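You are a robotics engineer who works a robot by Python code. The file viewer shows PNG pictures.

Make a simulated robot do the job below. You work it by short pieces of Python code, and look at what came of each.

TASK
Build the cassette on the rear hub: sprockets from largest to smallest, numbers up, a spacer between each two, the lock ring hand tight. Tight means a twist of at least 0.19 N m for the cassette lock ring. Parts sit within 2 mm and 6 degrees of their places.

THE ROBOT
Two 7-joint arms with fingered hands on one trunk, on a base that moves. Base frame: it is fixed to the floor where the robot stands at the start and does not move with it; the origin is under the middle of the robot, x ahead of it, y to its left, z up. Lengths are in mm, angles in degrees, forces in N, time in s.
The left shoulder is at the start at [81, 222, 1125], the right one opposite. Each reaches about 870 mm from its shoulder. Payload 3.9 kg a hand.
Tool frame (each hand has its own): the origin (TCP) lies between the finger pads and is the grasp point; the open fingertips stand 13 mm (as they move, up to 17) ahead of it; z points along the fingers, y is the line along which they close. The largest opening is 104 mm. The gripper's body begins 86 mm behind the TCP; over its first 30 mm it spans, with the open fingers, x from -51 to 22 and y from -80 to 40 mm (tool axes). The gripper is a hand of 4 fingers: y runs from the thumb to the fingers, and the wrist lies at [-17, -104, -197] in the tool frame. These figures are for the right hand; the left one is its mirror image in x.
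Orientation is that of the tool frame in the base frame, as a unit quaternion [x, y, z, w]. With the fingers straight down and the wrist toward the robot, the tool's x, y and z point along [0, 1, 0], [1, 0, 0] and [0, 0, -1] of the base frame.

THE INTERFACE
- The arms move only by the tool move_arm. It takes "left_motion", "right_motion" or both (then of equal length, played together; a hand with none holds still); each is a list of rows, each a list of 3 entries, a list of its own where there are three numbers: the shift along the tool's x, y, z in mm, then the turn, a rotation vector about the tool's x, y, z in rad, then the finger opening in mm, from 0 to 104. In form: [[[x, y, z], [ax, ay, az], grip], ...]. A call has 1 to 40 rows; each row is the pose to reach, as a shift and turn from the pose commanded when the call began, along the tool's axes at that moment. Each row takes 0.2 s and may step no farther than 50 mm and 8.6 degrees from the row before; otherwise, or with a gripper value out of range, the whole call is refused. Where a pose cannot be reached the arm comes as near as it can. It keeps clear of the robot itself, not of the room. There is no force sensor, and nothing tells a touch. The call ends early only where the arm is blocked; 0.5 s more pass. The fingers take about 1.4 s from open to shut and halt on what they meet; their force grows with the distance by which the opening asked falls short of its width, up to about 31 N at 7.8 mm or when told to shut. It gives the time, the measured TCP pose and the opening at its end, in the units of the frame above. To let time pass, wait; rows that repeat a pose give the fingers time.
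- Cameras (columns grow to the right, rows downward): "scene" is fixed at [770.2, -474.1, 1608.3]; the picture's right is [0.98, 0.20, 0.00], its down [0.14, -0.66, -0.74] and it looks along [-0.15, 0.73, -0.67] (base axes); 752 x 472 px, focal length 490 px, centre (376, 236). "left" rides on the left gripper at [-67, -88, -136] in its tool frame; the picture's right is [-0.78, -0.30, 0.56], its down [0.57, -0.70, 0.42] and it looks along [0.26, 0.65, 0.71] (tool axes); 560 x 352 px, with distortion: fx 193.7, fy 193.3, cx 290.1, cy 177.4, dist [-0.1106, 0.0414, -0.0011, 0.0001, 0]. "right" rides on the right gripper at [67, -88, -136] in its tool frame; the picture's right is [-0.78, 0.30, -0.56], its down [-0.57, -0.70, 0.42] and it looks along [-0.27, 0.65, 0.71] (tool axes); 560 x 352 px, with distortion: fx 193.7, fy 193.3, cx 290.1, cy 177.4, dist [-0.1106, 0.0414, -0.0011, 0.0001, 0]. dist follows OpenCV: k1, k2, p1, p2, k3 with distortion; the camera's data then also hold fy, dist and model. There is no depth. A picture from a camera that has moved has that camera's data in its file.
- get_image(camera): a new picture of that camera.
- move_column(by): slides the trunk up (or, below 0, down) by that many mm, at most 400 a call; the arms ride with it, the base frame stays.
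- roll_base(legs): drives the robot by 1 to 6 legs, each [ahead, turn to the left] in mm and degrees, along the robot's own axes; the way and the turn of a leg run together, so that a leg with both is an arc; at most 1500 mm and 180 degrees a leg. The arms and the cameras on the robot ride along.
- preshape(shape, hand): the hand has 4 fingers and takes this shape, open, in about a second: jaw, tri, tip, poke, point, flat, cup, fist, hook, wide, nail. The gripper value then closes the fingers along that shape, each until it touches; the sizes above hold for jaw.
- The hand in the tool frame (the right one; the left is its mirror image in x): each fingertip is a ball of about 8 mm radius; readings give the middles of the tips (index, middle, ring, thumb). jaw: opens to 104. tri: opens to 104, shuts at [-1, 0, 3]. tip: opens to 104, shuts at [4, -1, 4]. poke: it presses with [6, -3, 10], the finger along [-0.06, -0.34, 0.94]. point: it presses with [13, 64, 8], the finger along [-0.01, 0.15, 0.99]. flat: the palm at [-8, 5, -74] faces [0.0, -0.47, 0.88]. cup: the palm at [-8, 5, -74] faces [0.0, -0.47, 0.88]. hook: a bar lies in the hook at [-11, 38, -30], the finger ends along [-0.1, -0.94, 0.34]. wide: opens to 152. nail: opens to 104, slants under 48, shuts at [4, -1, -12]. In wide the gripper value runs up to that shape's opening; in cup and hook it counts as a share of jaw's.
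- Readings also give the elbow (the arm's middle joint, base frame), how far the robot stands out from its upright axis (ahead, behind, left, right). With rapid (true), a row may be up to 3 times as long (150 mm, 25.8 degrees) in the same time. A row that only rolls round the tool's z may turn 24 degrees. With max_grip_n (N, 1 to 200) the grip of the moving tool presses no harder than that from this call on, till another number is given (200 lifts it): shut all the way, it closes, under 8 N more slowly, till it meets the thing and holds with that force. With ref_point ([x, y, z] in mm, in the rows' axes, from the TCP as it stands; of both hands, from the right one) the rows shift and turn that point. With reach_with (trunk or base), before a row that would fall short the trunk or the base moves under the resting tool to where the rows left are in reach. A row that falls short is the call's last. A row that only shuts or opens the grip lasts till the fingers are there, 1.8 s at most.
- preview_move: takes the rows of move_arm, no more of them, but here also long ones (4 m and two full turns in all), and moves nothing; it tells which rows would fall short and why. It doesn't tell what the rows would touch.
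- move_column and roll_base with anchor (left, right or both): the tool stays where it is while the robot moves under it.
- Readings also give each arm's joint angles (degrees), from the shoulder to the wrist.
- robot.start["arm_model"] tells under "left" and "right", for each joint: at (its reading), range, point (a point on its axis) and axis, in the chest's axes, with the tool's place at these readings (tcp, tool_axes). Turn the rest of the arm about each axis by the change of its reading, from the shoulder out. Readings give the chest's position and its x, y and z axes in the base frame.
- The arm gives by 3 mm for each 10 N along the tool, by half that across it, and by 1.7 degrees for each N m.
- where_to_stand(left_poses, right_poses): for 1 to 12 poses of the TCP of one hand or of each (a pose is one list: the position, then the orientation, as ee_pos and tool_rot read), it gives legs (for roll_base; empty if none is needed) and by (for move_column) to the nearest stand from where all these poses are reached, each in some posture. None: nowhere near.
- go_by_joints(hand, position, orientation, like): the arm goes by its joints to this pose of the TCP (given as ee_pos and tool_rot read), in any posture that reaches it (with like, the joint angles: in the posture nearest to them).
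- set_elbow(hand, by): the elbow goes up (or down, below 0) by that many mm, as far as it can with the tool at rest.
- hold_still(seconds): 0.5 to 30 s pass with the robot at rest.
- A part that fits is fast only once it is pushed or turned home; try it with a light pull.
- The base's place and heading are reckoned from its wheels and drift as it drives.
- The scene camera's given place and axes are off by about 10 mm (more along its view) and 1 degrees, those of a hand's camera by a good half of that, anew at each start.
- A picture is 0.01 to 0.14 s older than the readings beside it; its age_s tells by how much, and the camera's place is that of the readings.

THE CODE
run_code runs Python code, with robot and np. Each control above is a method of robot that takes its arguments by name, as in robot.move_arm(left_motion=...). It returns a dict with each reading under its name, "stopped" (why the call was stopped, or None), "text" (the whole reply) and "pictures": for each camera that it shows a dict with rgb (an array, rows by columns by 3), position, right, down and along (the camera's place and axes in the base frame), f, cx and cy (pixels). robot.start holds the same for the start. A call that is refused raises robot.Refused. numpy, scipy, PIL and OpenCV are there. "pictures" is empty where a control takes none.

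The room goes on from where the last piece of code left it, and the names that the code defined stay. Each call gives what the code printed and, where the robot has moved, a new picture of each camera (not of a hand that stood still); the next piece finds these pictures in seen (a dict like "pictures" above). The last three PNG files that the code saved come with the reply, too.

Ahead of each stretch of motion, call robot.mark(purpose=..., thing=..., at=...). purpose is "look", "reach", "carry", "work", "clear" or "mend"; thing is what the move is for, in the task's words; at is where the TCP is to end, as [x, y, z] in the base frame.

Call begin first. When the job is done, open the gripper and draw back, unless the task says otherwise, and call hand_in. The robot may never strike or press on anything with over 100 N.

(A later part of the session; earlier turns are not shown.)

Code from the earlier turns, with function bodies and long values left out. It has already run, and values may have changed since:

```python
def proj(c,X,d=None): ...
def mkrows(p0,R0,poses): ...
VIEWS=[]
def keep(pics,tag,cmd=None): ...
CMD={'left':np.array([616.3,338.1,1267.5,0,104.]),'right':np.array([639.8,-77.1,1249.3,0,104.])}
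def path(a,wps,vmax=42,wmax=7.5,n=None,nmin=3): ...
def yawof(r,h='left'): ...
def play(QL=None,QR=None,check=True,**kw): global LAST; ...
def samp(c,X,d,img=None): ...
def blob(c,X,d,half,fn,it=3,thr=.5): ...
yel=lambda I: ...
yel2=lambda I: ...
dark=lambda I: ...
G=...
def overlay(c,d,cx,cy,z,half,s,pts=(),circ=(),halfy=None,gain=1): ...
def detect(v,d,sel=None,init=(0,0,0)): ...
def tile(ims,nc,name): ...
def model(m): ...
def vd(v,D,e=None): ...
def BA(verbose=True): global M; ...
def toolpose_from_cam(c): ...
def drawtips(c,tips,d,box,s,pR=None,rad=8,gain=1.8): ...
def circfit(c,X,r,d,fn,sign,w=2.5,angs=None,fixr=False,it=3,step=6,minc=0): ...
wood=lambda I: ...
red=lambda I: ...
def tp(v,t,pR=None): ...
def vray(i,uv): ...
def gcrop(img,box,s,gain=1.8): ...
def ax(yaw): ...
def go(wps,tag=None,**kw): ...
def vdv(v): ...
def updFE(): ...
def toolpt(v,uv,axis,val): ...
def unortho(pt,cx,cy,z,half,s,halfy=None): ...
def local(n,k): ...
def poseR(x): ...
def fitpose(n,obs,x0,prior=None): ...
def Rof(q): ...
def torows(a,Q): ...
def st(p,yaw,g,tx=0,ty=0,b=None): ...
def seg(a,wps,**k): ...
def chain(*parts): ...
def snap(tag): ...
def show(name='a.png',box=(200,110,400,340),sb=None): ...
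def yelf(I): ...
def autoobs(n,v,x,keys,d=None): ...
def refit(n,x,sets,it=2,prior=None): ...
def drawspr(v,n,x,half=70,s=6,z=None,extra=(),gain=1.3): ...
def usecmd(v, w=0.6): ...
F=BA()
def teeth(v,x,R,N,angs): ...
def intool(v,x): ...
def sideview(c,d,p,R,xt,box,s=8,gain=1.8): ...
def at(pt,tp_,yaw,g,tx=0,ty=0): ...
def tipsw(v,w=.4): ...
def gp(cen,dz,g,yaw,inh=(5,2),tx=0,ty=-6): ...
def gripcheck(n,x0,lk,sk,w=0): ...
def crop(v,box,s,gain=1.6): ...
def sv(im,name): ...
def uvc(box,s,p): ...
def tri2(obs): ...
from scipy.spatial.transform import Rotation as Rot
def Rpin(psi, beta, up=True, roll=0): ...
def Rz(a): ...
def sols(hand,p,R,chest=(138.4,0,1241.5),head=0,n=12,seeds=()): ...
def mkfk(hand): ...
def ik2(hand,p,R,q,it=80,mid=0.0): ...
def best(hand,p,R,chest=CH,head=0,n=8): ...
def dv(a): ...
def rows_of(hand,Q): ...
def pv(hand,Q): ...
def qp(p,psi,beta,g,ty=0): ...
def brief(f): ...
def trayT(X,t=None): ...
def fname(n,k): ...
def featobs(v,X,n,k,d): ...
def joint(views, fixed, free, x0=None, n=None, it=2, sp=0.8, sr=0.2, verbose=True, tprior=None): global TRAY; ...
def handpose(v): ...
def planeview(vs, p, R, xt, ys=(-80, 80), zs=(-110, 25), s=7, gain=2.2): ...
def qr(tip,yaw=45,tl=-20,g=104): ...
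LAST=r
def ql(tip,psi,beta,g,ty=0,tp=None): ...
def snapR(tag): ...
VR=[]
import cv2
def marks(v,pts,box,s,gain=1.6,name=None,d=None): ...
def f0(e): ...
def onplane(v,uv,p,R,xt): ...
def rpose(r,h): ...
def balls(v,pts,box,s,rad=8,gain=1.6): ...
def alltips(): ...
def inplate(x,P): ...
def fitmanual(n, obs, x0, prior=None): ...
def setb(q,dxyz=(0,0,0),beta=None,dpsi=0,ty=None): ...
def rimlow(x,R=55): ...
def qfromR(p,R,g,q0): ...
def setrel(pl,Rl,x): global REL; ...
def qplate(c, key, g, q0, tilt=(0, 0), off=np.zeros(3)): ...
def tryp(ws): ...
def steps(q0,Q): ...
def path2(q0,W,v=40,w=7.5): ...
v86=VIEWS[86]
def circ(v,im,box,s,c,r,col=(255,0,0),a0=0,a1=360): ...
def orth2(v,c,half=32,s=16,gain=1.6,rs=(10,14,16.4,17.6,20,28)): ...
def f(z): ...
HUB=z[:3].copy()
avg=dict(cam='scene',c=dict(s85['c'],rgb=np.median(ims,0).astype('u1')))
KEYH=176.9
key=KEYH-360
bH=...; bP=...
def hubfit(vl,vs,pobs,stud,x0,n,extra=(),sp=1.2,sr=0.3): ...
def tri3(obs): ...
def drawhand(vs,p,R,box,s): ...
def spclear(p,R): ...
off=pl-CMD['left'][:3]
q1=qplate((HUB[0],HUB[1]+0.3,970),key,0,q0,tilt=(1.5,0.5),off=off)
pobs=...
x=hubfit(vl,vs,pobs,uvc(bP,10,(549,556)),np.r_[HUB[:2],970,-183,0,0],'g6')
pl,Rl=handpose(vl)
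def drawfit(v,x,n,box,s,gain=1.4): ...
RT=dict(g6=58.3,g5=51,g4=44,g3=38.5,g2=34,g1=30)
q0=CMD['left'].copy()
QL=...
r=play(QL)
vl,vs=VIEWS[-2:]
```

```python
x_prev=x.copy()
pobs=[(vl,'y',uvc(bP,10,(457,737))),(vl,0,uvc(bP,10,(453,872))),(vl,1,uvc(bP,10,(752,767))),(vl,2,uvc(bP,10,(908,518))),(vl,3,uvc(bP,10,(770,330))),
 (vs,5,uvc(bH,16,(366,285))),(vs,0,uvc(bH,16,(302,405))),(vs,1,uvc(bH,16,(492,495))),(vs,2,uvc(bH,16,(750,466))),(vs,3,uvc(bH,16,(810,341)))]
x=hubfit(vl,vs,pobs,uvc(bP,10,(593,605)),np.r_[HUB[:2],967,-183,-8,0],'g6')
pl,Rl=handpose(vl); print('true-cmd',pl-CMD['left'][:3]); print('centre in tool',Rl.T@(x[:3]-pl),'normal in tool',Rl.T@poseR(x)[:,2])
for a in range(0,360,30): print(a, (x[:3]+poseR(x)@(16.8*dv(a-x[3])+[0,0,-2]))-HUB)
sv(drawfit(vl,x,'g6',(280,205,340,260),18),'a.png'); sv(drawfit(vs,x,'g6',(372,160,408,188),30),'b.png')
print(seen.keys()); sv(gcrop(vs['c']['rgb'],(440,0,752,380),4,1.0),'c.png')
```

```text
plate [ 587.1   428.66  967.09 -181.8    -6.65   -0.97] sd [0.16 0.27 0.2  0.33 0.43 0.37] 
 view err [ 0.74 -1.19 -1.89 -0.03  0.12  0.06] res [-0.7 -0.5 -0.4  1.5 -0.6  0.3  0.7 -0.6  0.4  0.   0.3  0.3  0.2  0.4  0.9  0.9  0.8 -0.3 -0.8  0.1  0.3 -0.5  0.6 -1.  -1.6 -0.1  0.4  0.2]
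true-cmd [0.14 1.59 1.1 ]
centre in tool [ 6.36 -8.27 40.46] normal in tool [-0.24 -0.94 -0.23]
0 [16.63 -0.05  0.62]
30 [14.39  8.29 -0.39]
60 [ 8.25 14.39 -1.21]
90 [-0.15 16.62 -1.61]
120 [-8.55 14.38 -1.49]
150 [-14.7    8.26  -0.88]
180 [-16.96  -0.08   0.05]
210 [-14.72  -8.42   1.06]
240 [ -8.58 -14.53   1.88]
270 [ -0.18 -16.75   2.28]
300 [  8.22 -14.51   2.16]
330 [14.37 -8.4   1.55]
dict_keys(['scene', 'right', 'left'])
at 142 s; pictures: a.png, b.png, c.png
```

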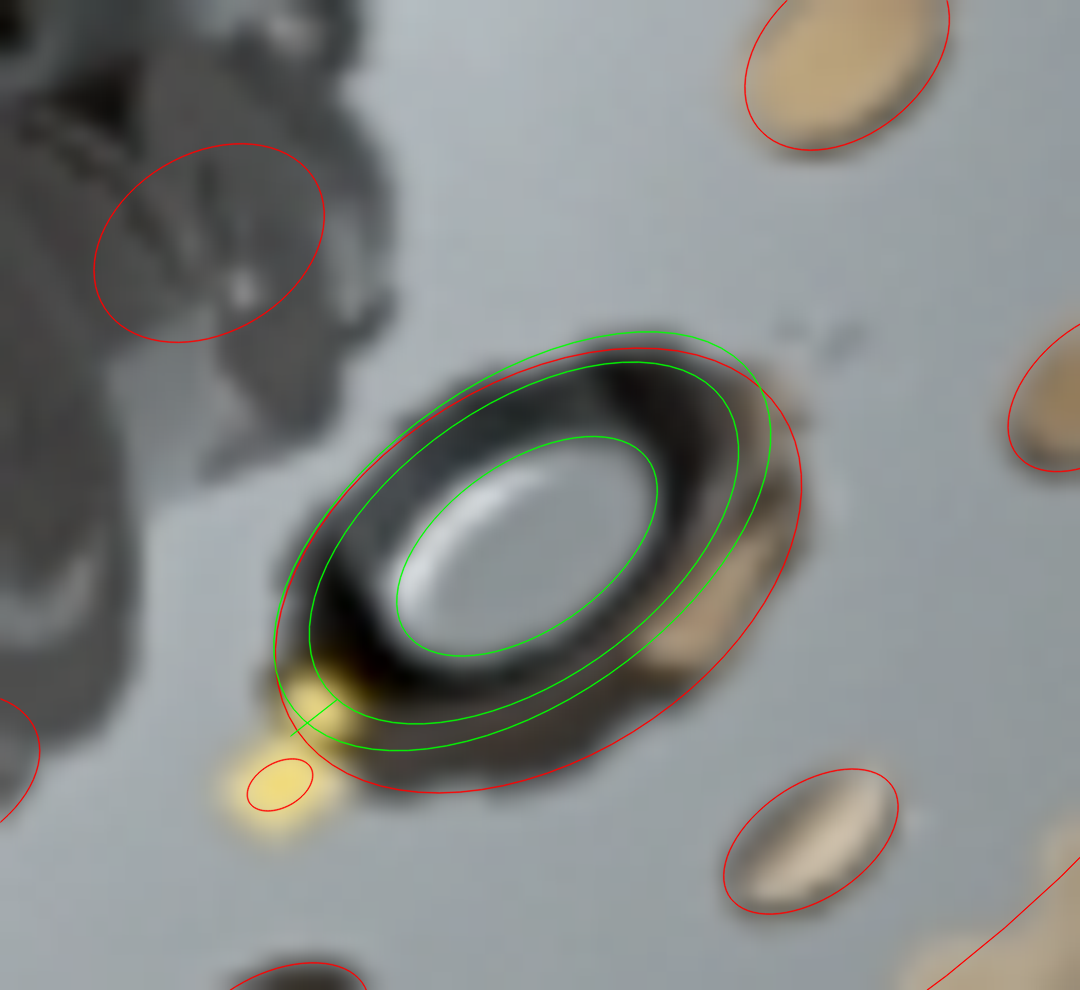

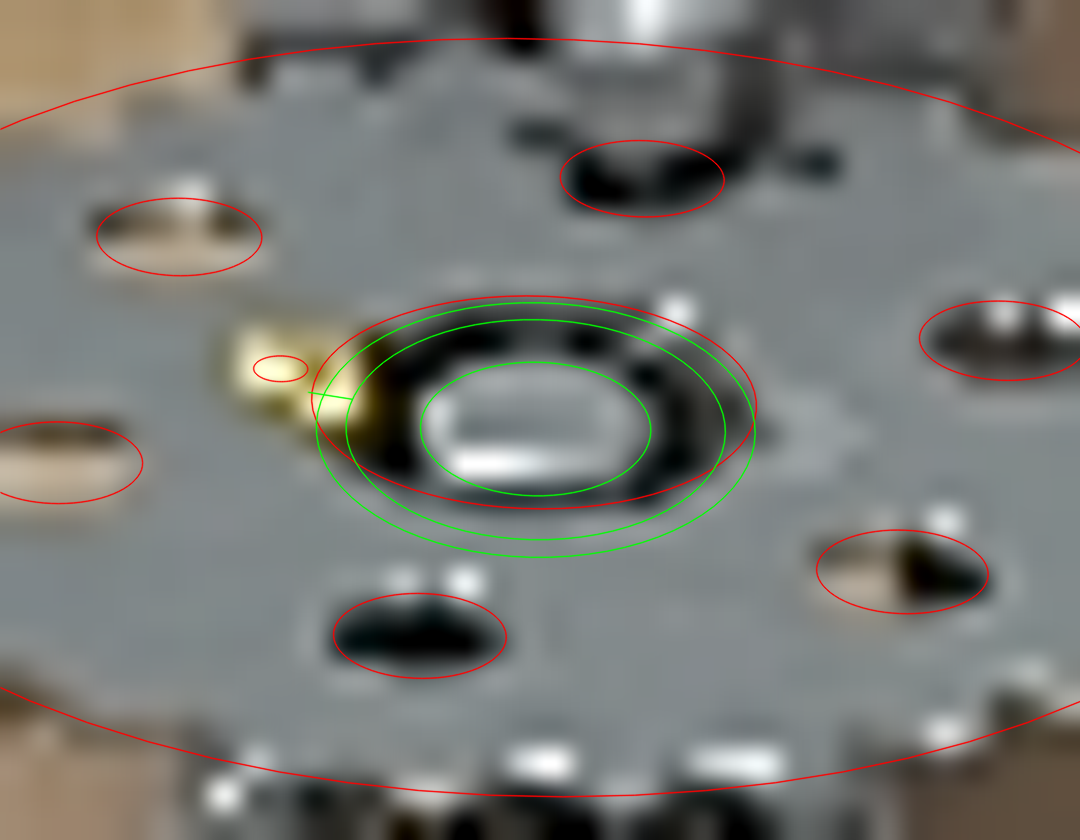

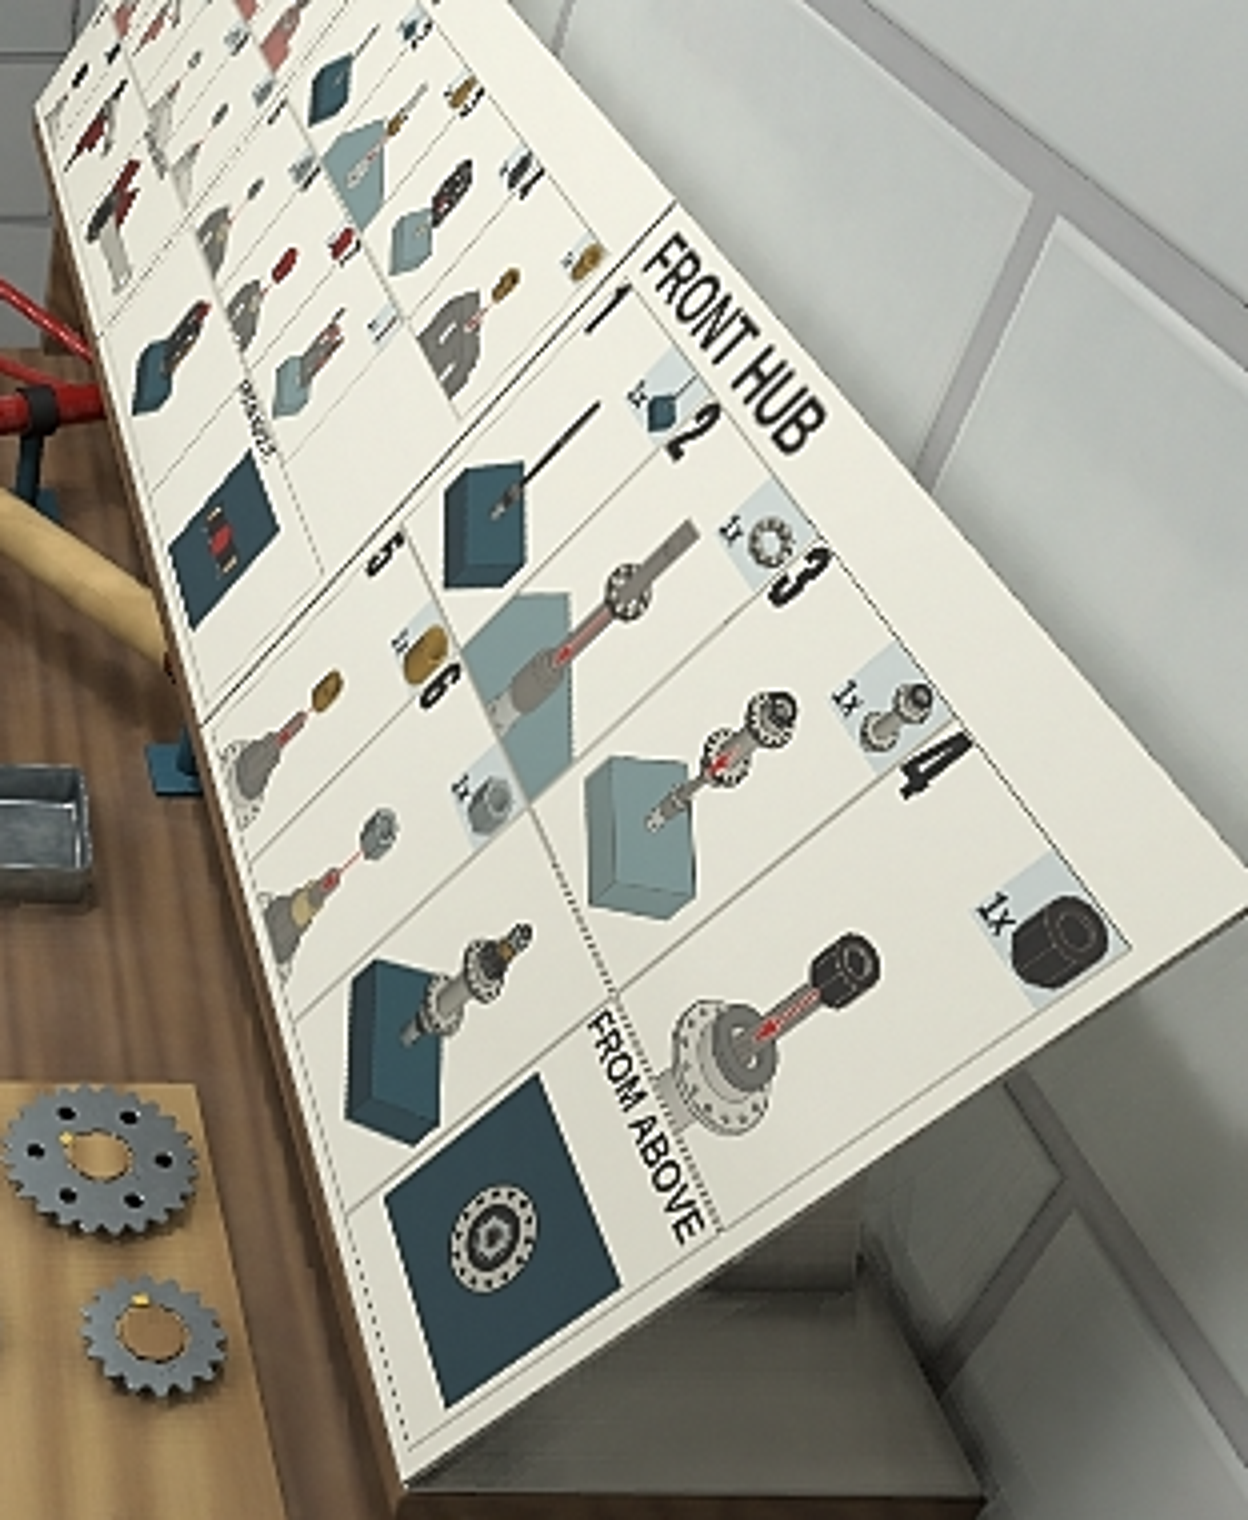

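```python
a=orth2(VIEWS[90],HUB,half=24,s=20,gain=1.8,rs=(8.5,14,16.2,17.4)); b=orth2(VIEWS[92],HUB,half=24,s=20,gain=1.8,rs=(8.5,14,16.2,17.4))
sv(np.hstack([a,b]),'a.png')
g3c=trayT(F['g3'])
a=orth2(VR[1],g3c,half=24,s=20,gain=1.5,rs=(14.6,16.4,17.6)); b=orth2(v86,HUB+[0,0,-1],half=24,s=20,gain=2.2,rs=())
sv(np.hstack([a,b]),'b.png')
```

```text
at 142 s; pictures: a.png, b.png
```

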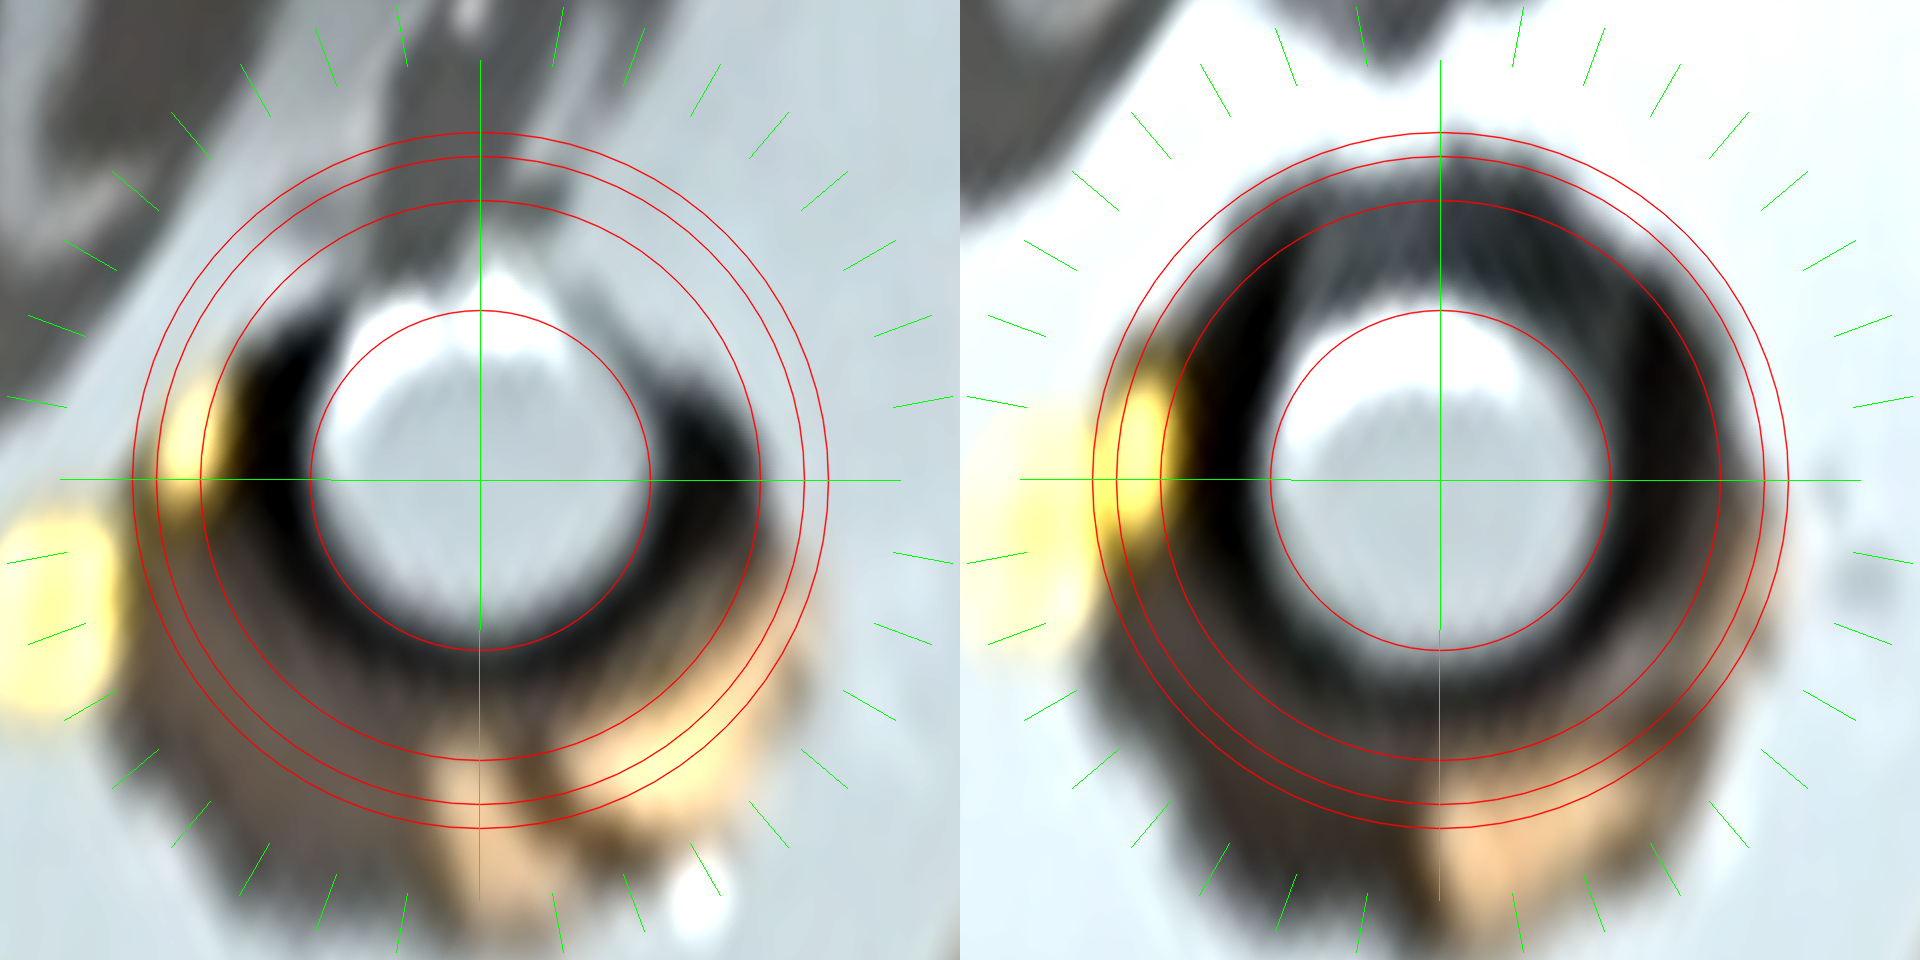

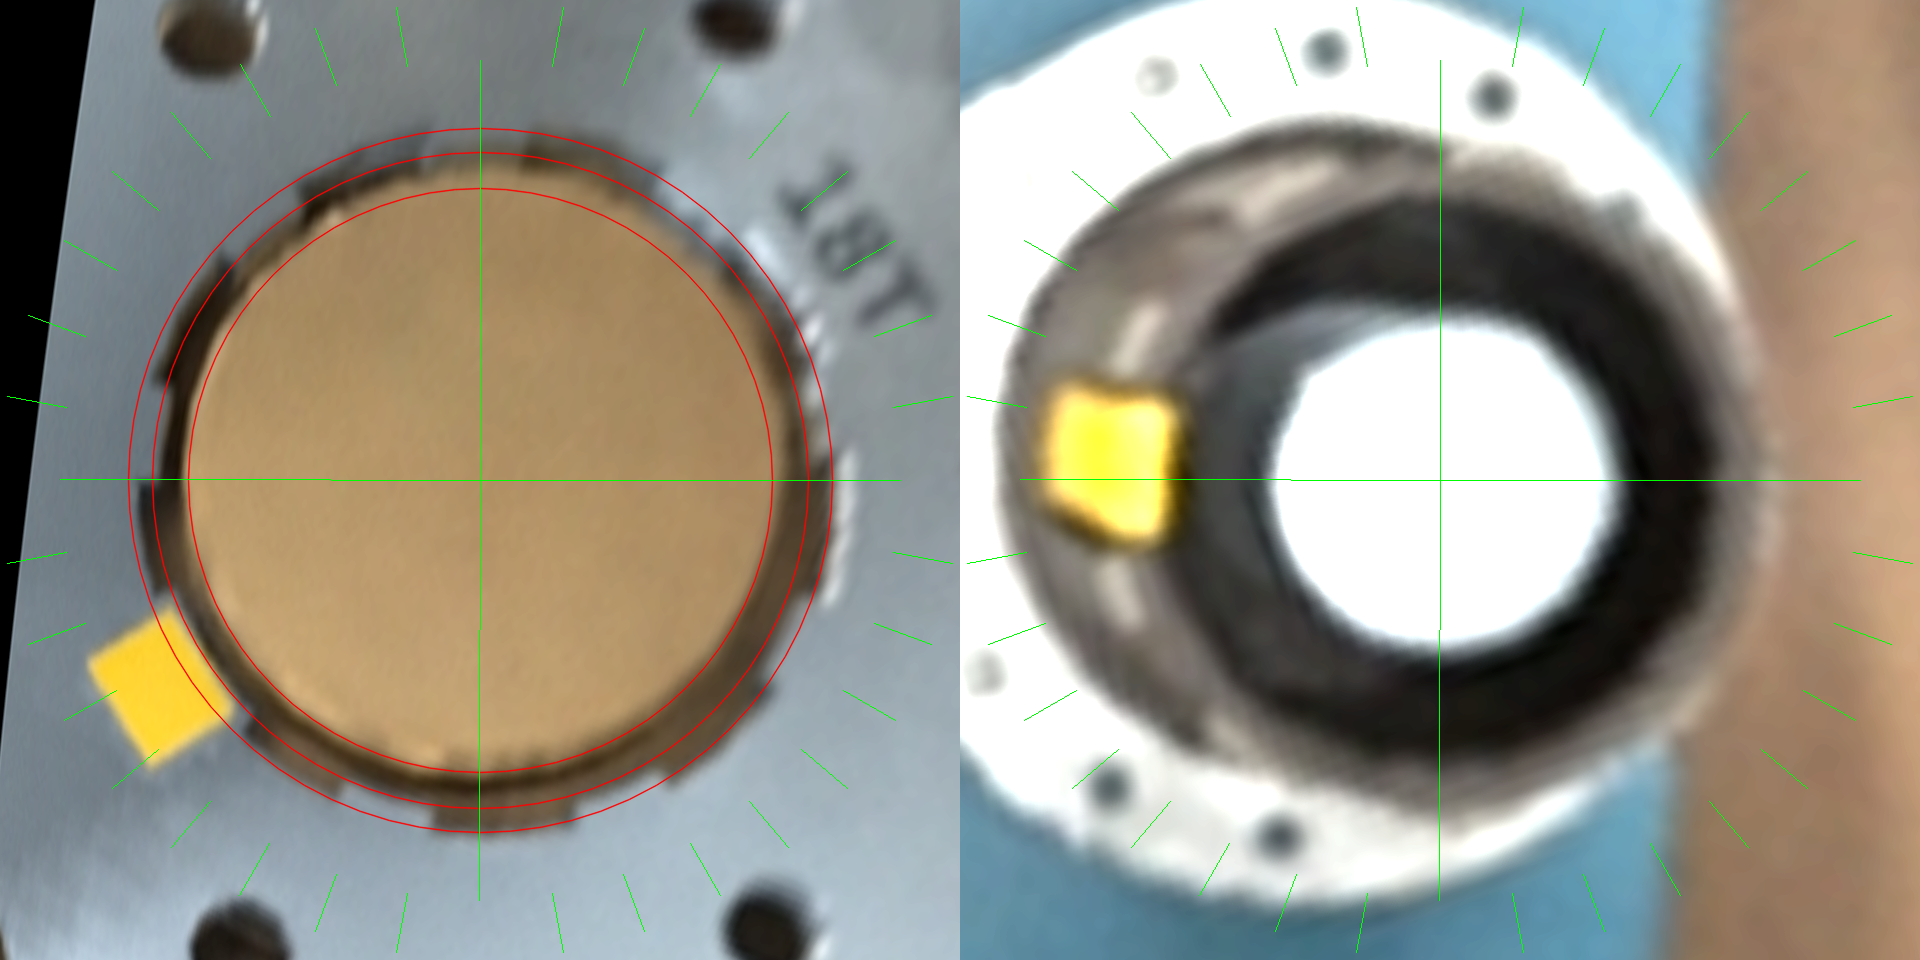

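```python
q0=CMD['left'].copy()
print(spclear(pl,Rl))
QL=np.array([setb(q0,(0.3,1.0,0)),setb(q0,(0.3,2.0,-0.7)),setb(q0,(0.3,2.0,-1))])
robot.mark(purpose='work',thing='largest sprocket',at=[float(a) for a in QL[-1][:3]])
r=play(QL)
snap('hook6'); vl,vs=VIEWS[-2:]; usecmd(vl,0.6)
sv(gcrop(vl['c']['rgb'],bP,10,1.4),'a.png'); sv(gcrop(vs['c']['rgb'],bH,16,1.4),'b.png')
```

```text
11.083676568757063
t 142.5 stopped None cmd [ 589.39  470.77  963.26 -275.88    0.     80.66  -20.23] d [-1.19  0.13  0.44] yaw 33.72 tilt [  8.13 -56.31] grip 6.4
views 94 95 cam-cmd [-1.85 -0.1  -0.24] rot err [-0.01  0.03  0.01] tips [[-7.9, 10.5, 2.8], [11.3, 6.2, 1.6], [30.2, -5.5, -63.9], [-2.2, -3.7, -0.9]]
at 143 s; pictures: scene, a.png, b.png
```

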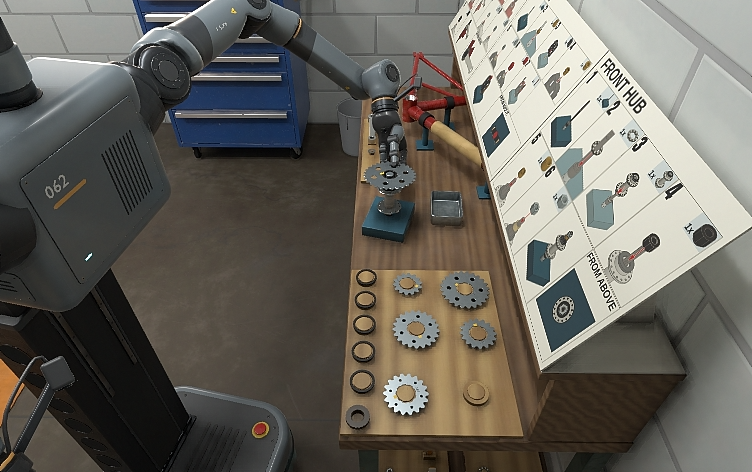

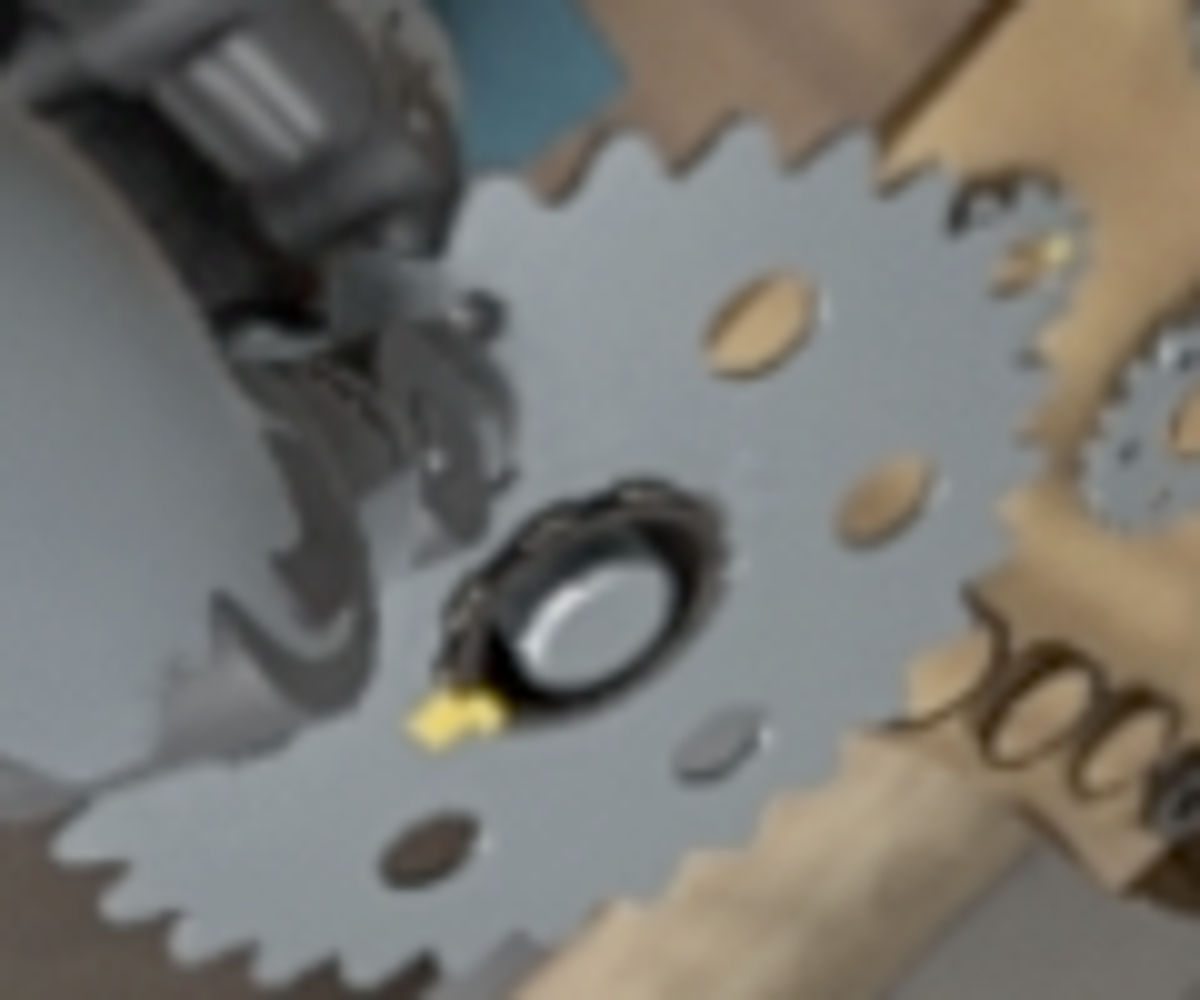

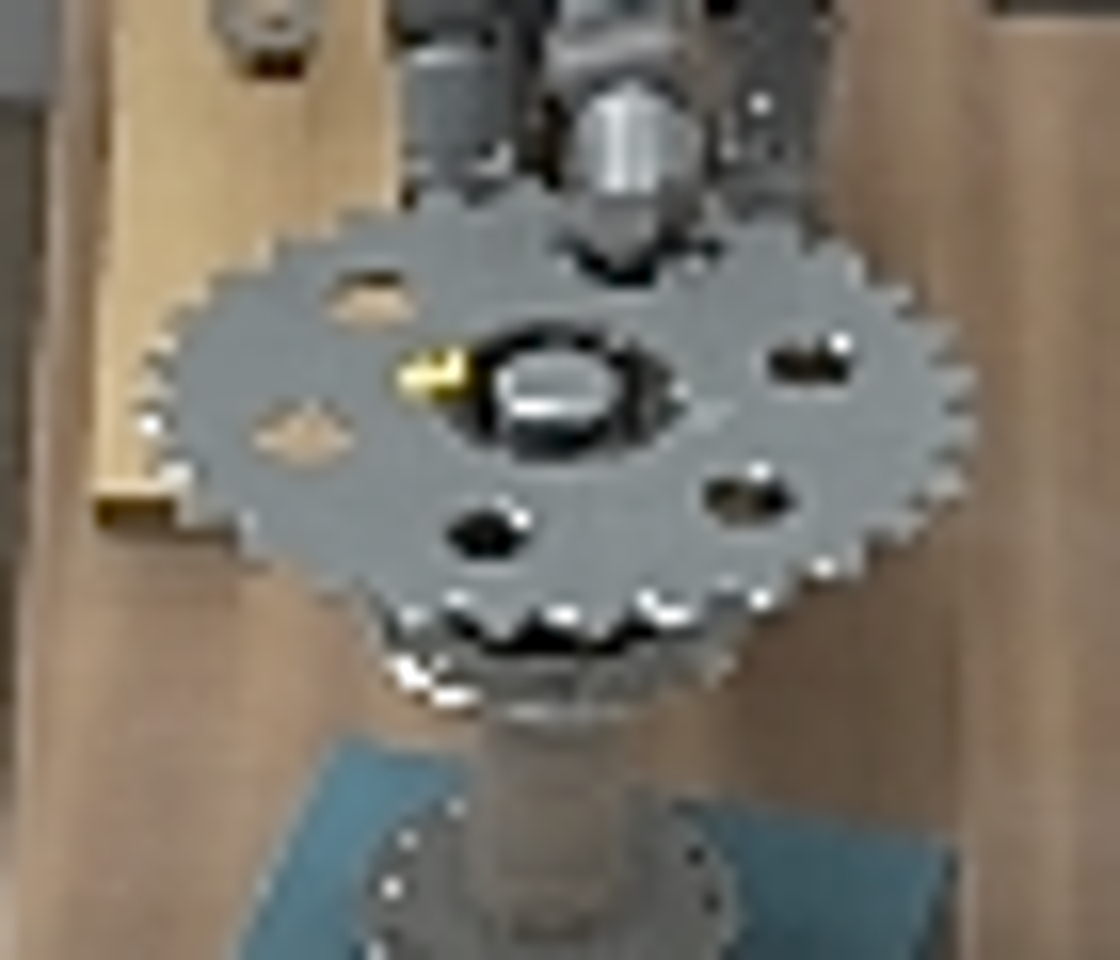

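```python
pobs=[(vl,0,uvc(bP,10,(432,850))),(vl,1,uvc(bP,10,(722,742))),(vl,2,uvc(bP,10,(887,501))),(vl,3,uvc(bP,10,(762,323))),
 (vs,5,uvc(bH,16,(372,297))),(vs,0,uvc(bH,16,(302,433))),(vs,1,uvc(bH,16,(491,534))),(vs,2,uvc(bH,16,(748,496))),(vs,3,uvc(bH,16,(811,364)))]
x=hubfit(vl,vs,pobs,uvc(bP,10,(597,624)),np.r_[HUB[:2],963,-183,-3,0],'g6')
pl,Rl=handpose(vl); print('true-cmd',pl-CMD['left'][:3]); print('centre in tool',Rl.T@(x[:3]-pl),'normal in tool',Rl.T@poseR(x)[:,2])
for a in range(0,360,90): print(a, (x[:3]+poseR(x)@(16.8*dv(a-x[3])+[0,0,-2]))-HUB)
sv(drawfit(vl,x,'g6',(280,205,340,260),18),'a.png'); print(spclear(pl,Rl))
```

```text
plate [ 587.45  429.25  962.77 -182.86   -3.28   -0.89] sd [0.17 0.28 0.21 0.34 0.46 0.38] 
 view err [ 1.24 -1.01 -0.63  0.02  0.16 -0.04] res [-0.8  0.8  0.   0.4 -0.3 -0.2  0.1  0.1  0.5  0.8  0.7  0.2  0.6  0.4  0.9  0.5 -0.1 -0.7  0.6 -0.7  1.  -0.8 -0.5  0.1  0.5 -0.1]
true-cmd [ 0.69 -0.05  0.35]
centre in tool [ 7.35 -5.93 40.48] normal in tool [-0.23 -0.96 -0.18]
0 [16.98  0.64 -3.73]
90 [ 0.19 17.4  -4.95]
180 [-16.62   0.62  -4.25]
270 [  0.17 -16.14  -3.03]
9.382568623162541
at 143 s; pictures: a.png
```

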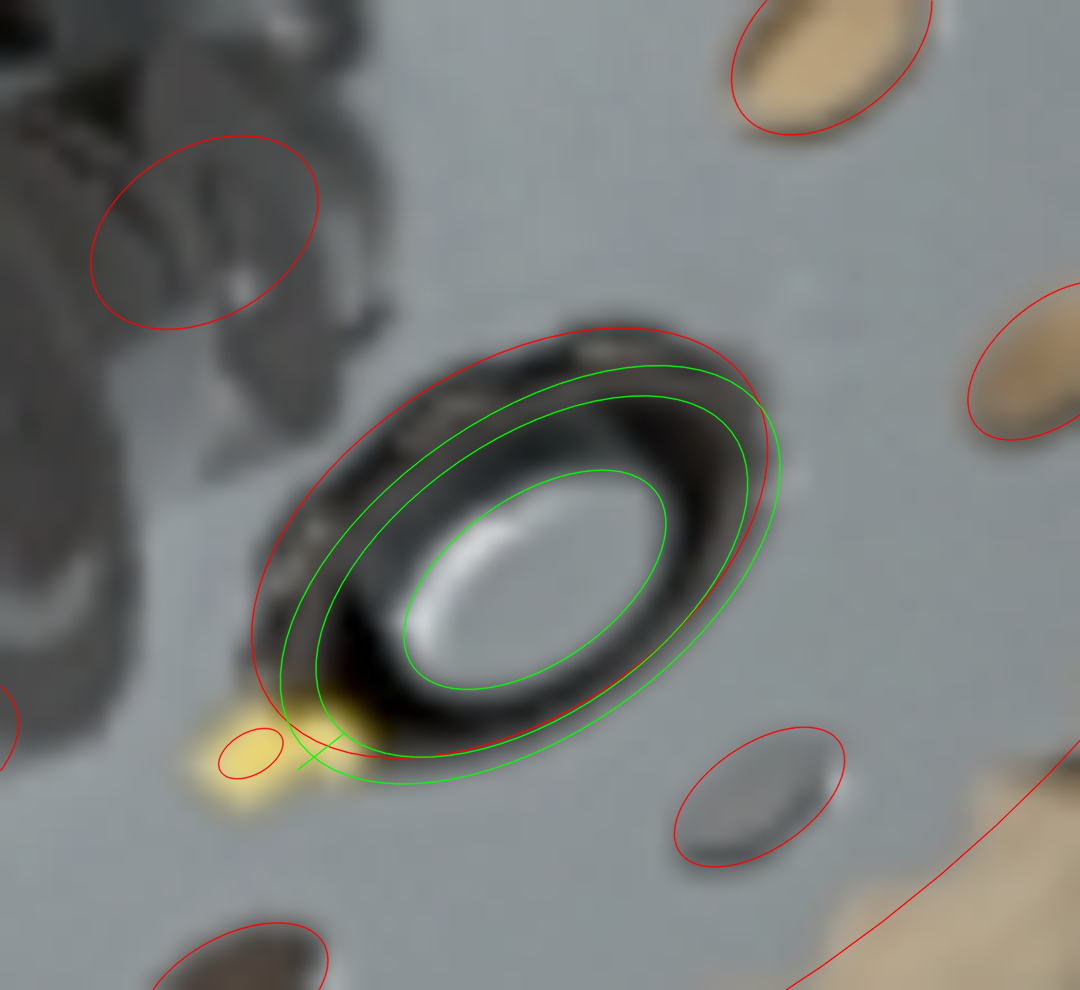

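```python
def rotq(q,rv,about=None,shift=(0,0,0)):
    Rw=Rot.from_rotvec(np.radians(rv)).as_matrix(); about=q[:3] if about is None else np.array(about)
    return qfromR(about+Rw@(q[:3]-about)+shift,Rw@Rof(q),q[4],q)
q0=CMD['left'].copy(); off=pl-q0[:3]; pin=q0[:3]+Rof(q0)@np.array([1,2,0.5])
QL=np.array([rotq(q0,(a,0,0),pin,(0,-0.3,-dz)) for a,dz in ((2,0),(4,1),(5,3),(6,6),(6.5,9),(7,12),(7.5,15),(8,18))])
print([round(spclear(q[:3]+off,Rof(q)),1) for q in QL], tryp(QL))
r=play(QL)
snap('slide6'); vl,vs=VIEWS[-2:]; usecmd(vl,0.6)
sv(gcrop(vl['c']['rgb'],bP,10,1.4),'a.png'); sv(gcrop(vs['c']['rgb'],bH,16,1.4),'b.png')
```

```text
[np.float64(14.6), np.float64(18.6), np.float64(19.3), np.float64(19.1), np.float64(17.8), np.float64(16.5), np.float64(15.4), np.float64(14.3)] every row is in reach
t 144.5 stopped None cmd [ 589.39  470.16  945.28 -276.84    0.     72.59  -19.8 ] d [-0.99  0.34 -1.88] yaw 51.50 tilt [  8.31 -54.84] grip 5.1
views 96 97 cam-cmd [-1.5  -0.31 -0.3 ] rot err [ 0.14 -0.2  -0.09] tips [[-7.9, 10.5, 2.8], [11.3, 6.2, 1.6], [30.2, -5.5, -63.9], [-2.2, -3.7, -0.9]]
at 144 s; pictures: scene, left, a.png, b.png
```

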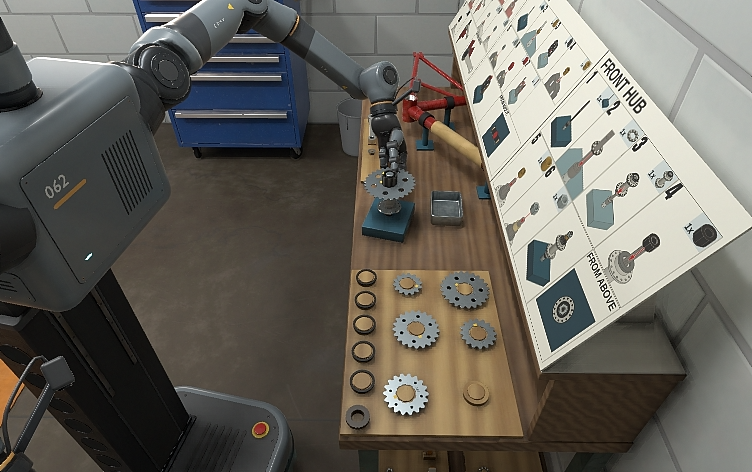

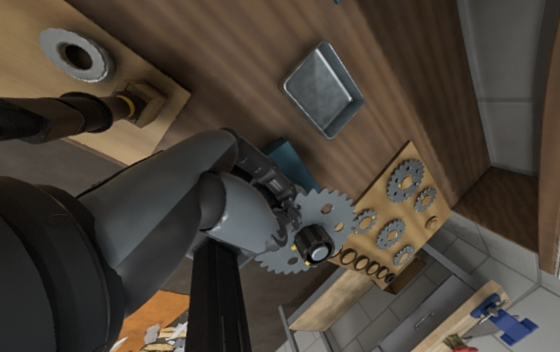

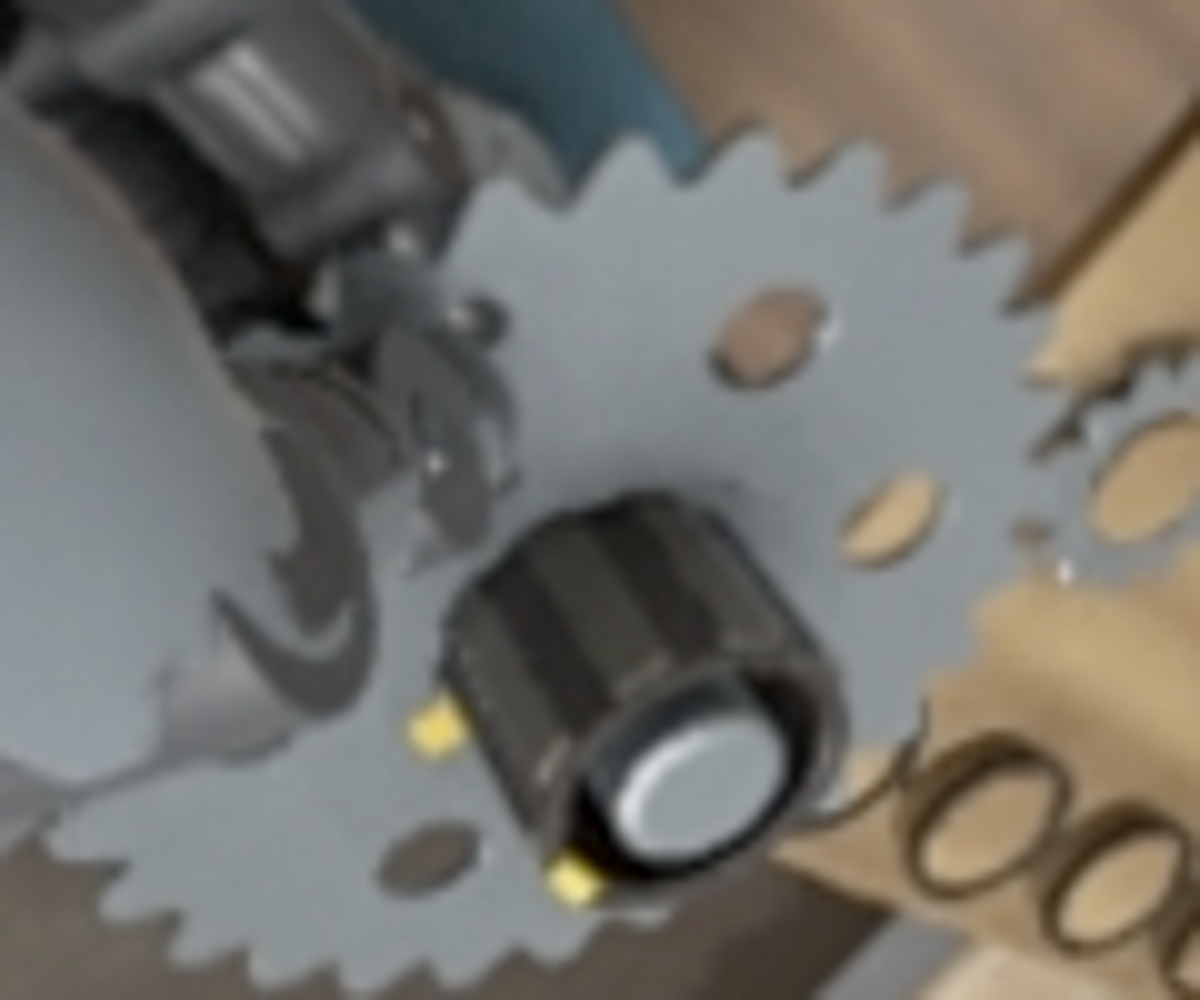

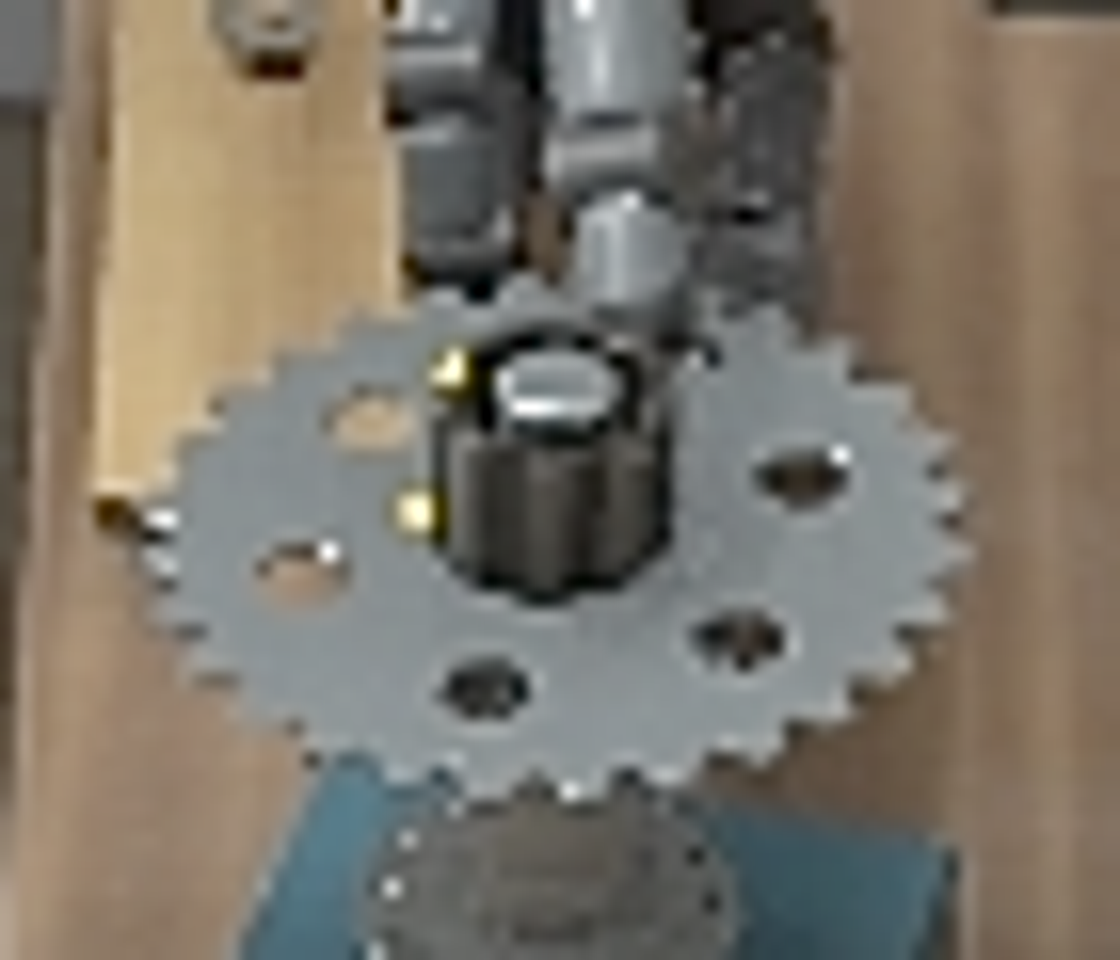

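```python
pobs=[(vl,'y',uvc(bP,10,(436,729))),(vl,0,uvc(bP,10,(431,858))),(vl,2,uvc(bP,10,(893,518))),(vl,3,uvc(bP,10,(769,337))),
 (vs,'y',uvc(bH,16,(418,511))),(vs,5,uvc(bH,16,(370,421))),(vs,0,uvc(bH,16,(303,574))),(vs,1,uvc(bH,16,(486,688))),(vs,2,uvc(bH,16,(739,638))),(vs,3,uvc(bH,16,(802,477)))]
x=hubfit(vl,vs,pobs,uvc(bP,10,(703,785)),np.r_[HUB[:2],942,-183,0,0],'g6')
pl,Rl=handpose(vl); print('true-cmd',pl-CMD['left'][:3]); print('centre in tool',Rl.T@(x[:3]-pl),'normal in tool',Rl.T@poseR(x)[:,2]); print(spclear(pl,Rl))
tl2=np.array(LAST['left_fingertips'])@Rl.T+pl; print(inplate(x,tl2))
box=(370,165,410,205); im=np.array(gcrop(avg['c']['rgb'],box,26,1.8))
for zz,rr,col in ((935,19.3,(0,255,255)),(930,19.3,(255,255,0))): circ(avg,im,box,26,[HUB[0],HUB[1],zz],rr,col,180,360)
sv(im,'c.png')
```

```text
plate [ 586.79  429.    940.77 -182.97    3.3    -2.16] sd [0.17 0.25 0.2  0.34 0.54 0.38] 
 view err [ 0.99 -0.7  -1.06 -0.08  0.23 -0.03] res [ 0.8 -0.9 -1.   1.1  0.7  0.  -0.3 -0.2  0.4 -0.5 -0.2 -0.5 -0.5  1.   0.   0.7  0.4 -0.  -0.5 -0.4  0.1  0.   0.8 -0.6 -0.9 -0.3  0.8 -0.1]
true-cmd [ 0.39 -0.24  0.52]
centre in tool [ 7.47 -7.28 40.  ] normal in tool [-0.21 -0.96 -0.2 ]
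13.930415671604116
[[ 43.54  72.4   -6.37]
 [ 40.41  99.23  -6.12]
 [105.44 110.02  14.  ]
 [ 41.64  83.88   6.73]]
at 144 s; pictures: c.png
```

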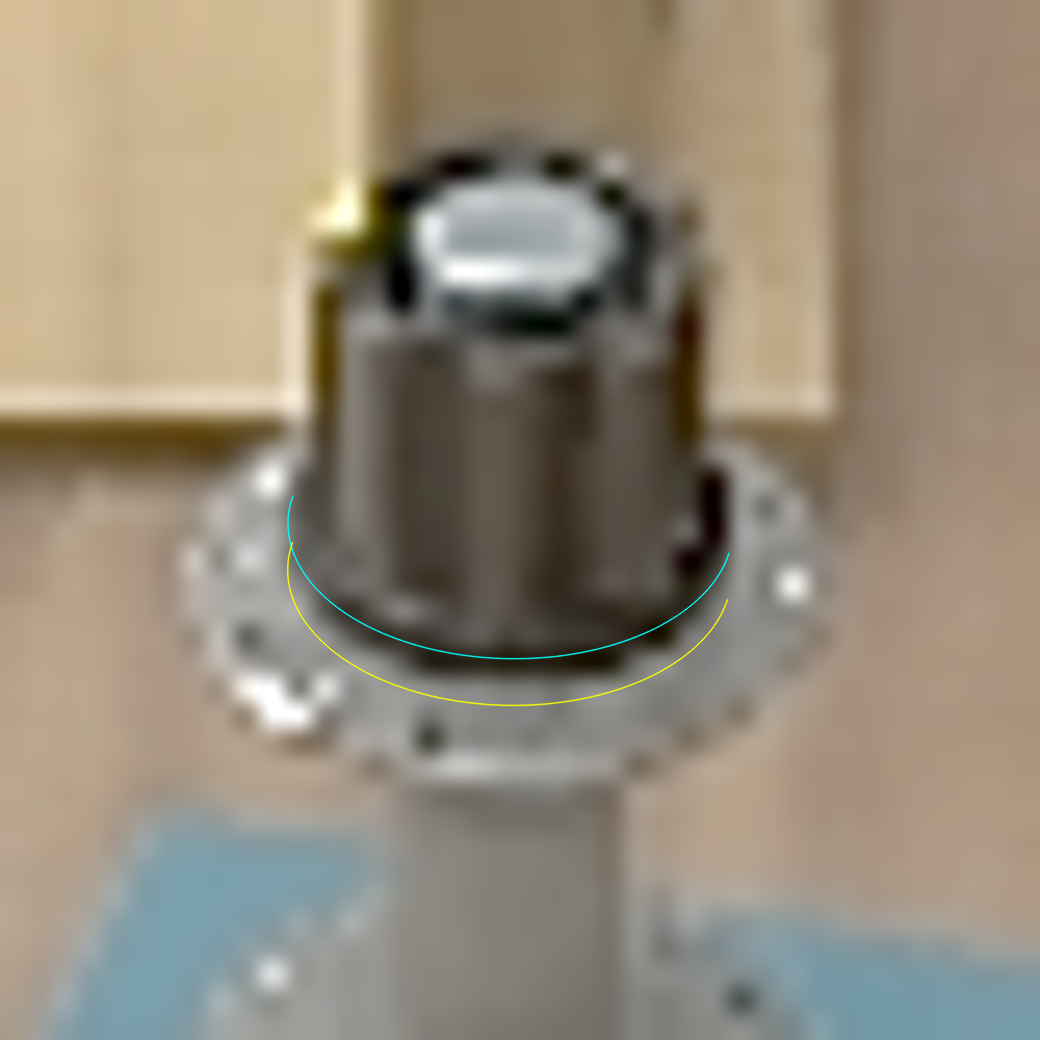

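```python
q0=CMD['left'].copy(); off=pl-q0[:3]; pin=q0[:3]+Rof(q0)@np.array([1,2,0.5])
def G_(q,g): q=q.copy(); q[4]=g; return q
qa=rotq(q0,(0,1,0),pin,(0.3,0,-2.5)); qb=rotq(q0,(0,1.5,0),pin,(0.3,0,-5))
W=[G_(rotq(q0,(8,2,0),pin,(-1,13,-4)),24),G_(rotq(q0,(17,4,0),pin,(-8,31,-1)),24),G_(rotq(q0,(22,6,4),pin,(-28,42,22)),24),G_(rotq(q0,(22,8,12),pin,(-70,35,75)),24)]
QL=np.array([qa,qb,qb,G_(qb,24)]+list(path2(G_(qb,24),W,25,7)))
for q in QL:
    tips=np.array([[-8,19.5,3.5],[11,19.5,4],[0,-21,3]])@Rof(q).T+q[:3]+off
    print(np.round(q,1),'clear',round(spclear(q[:3]+off,Rof(q)),1),'r',np.round(np.linalg.norm(tips[:,:2]-HUB[:2],axis=1)),'z',np.round(tips[:,2]))
print(tryp(QL))
```

```text
[ 589.7  470.2  942.8 -276.1    0.    72.8  -18.5] clear 13.2 r [47. 42. 33.] z [926. 921. 962.]
[ 589.7  470.2  940.3 -275.7    0.    72.9  -17.8] clear 11.8 r [47. 42. 33.] z [923. 919. 960.]
[ 589.7  470.2  940.3 -275.7    0.    72.9  -17.8] clear 11.8 r [47. 42. 33.] z [923. 919. 960.]
[ 589.7  470.2  940.3 -275.7   24.    72.9  -17.8] clear 11.8 r [47. 42. 33.] z [923. 919. 960.]
[ 589.4  475.9  940.6 -276.    24.    69.1  -17.4] clear 17.3 r [53. 50. 37.] z [924. 919. 959.]
[ 587.5  487.2  941.7 -276.2   24.    62.6  -16. ] clear 19.0 r [65. 63. 46.] z [925. 921. 959.]
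[ 581.9  500.1  944.  -275.8   24.    56.4  -13.6] clear 8.6 r [79. 79. 58.] z [928. 924. 960.]
[ 573.2  507.5  952.4 -274.2   24.    53.   -12.4] clear 2.6 r [88. 89. 66.] z [937. 933. 968.]
[ 564.6  511.   963.4 -272.2   24.    51.4  -11.8] clear 6.5 r [93. 96. 71.] z [948. 944. 978.]
[ 555.5  511.3  974.5 -270.2   24.    51.1  -11.6] clear 12.8 r [95. 99. 75.] z [959. 956. 989.]
[ 546.4  511.   985.6 -268.4   24.    50.9  -11.5] clear 19.4 r [ 98. 103.  78.] z [ 970.  967. 1000.]
[ 537.5  510.   996.9 -266.6   24.    50.8  -11.3] clear 29.8 r [100. 107.  82.] z [ 982.  978. 1012.]
[ 528.8  508.  1008.1 -264.9   24.    50.8  -11.3] clear 43.7 r [103. 110.  86.] z [ 993.  989. 1023.]
[ 522.7  505.8 1016.1 -263.7   24.    50.8  -11.3] clear 54.4 r [104. 112.  88.] z [1001.  997. 1031.]
[ 519.8  504.5 1020.1 -263.2   24.    50.8  -11.3] clear 59.9 r [105. 113.  90.] z [1005. 1001. 1035.]
every row is in reach
at 144 s; pictures: scene
```

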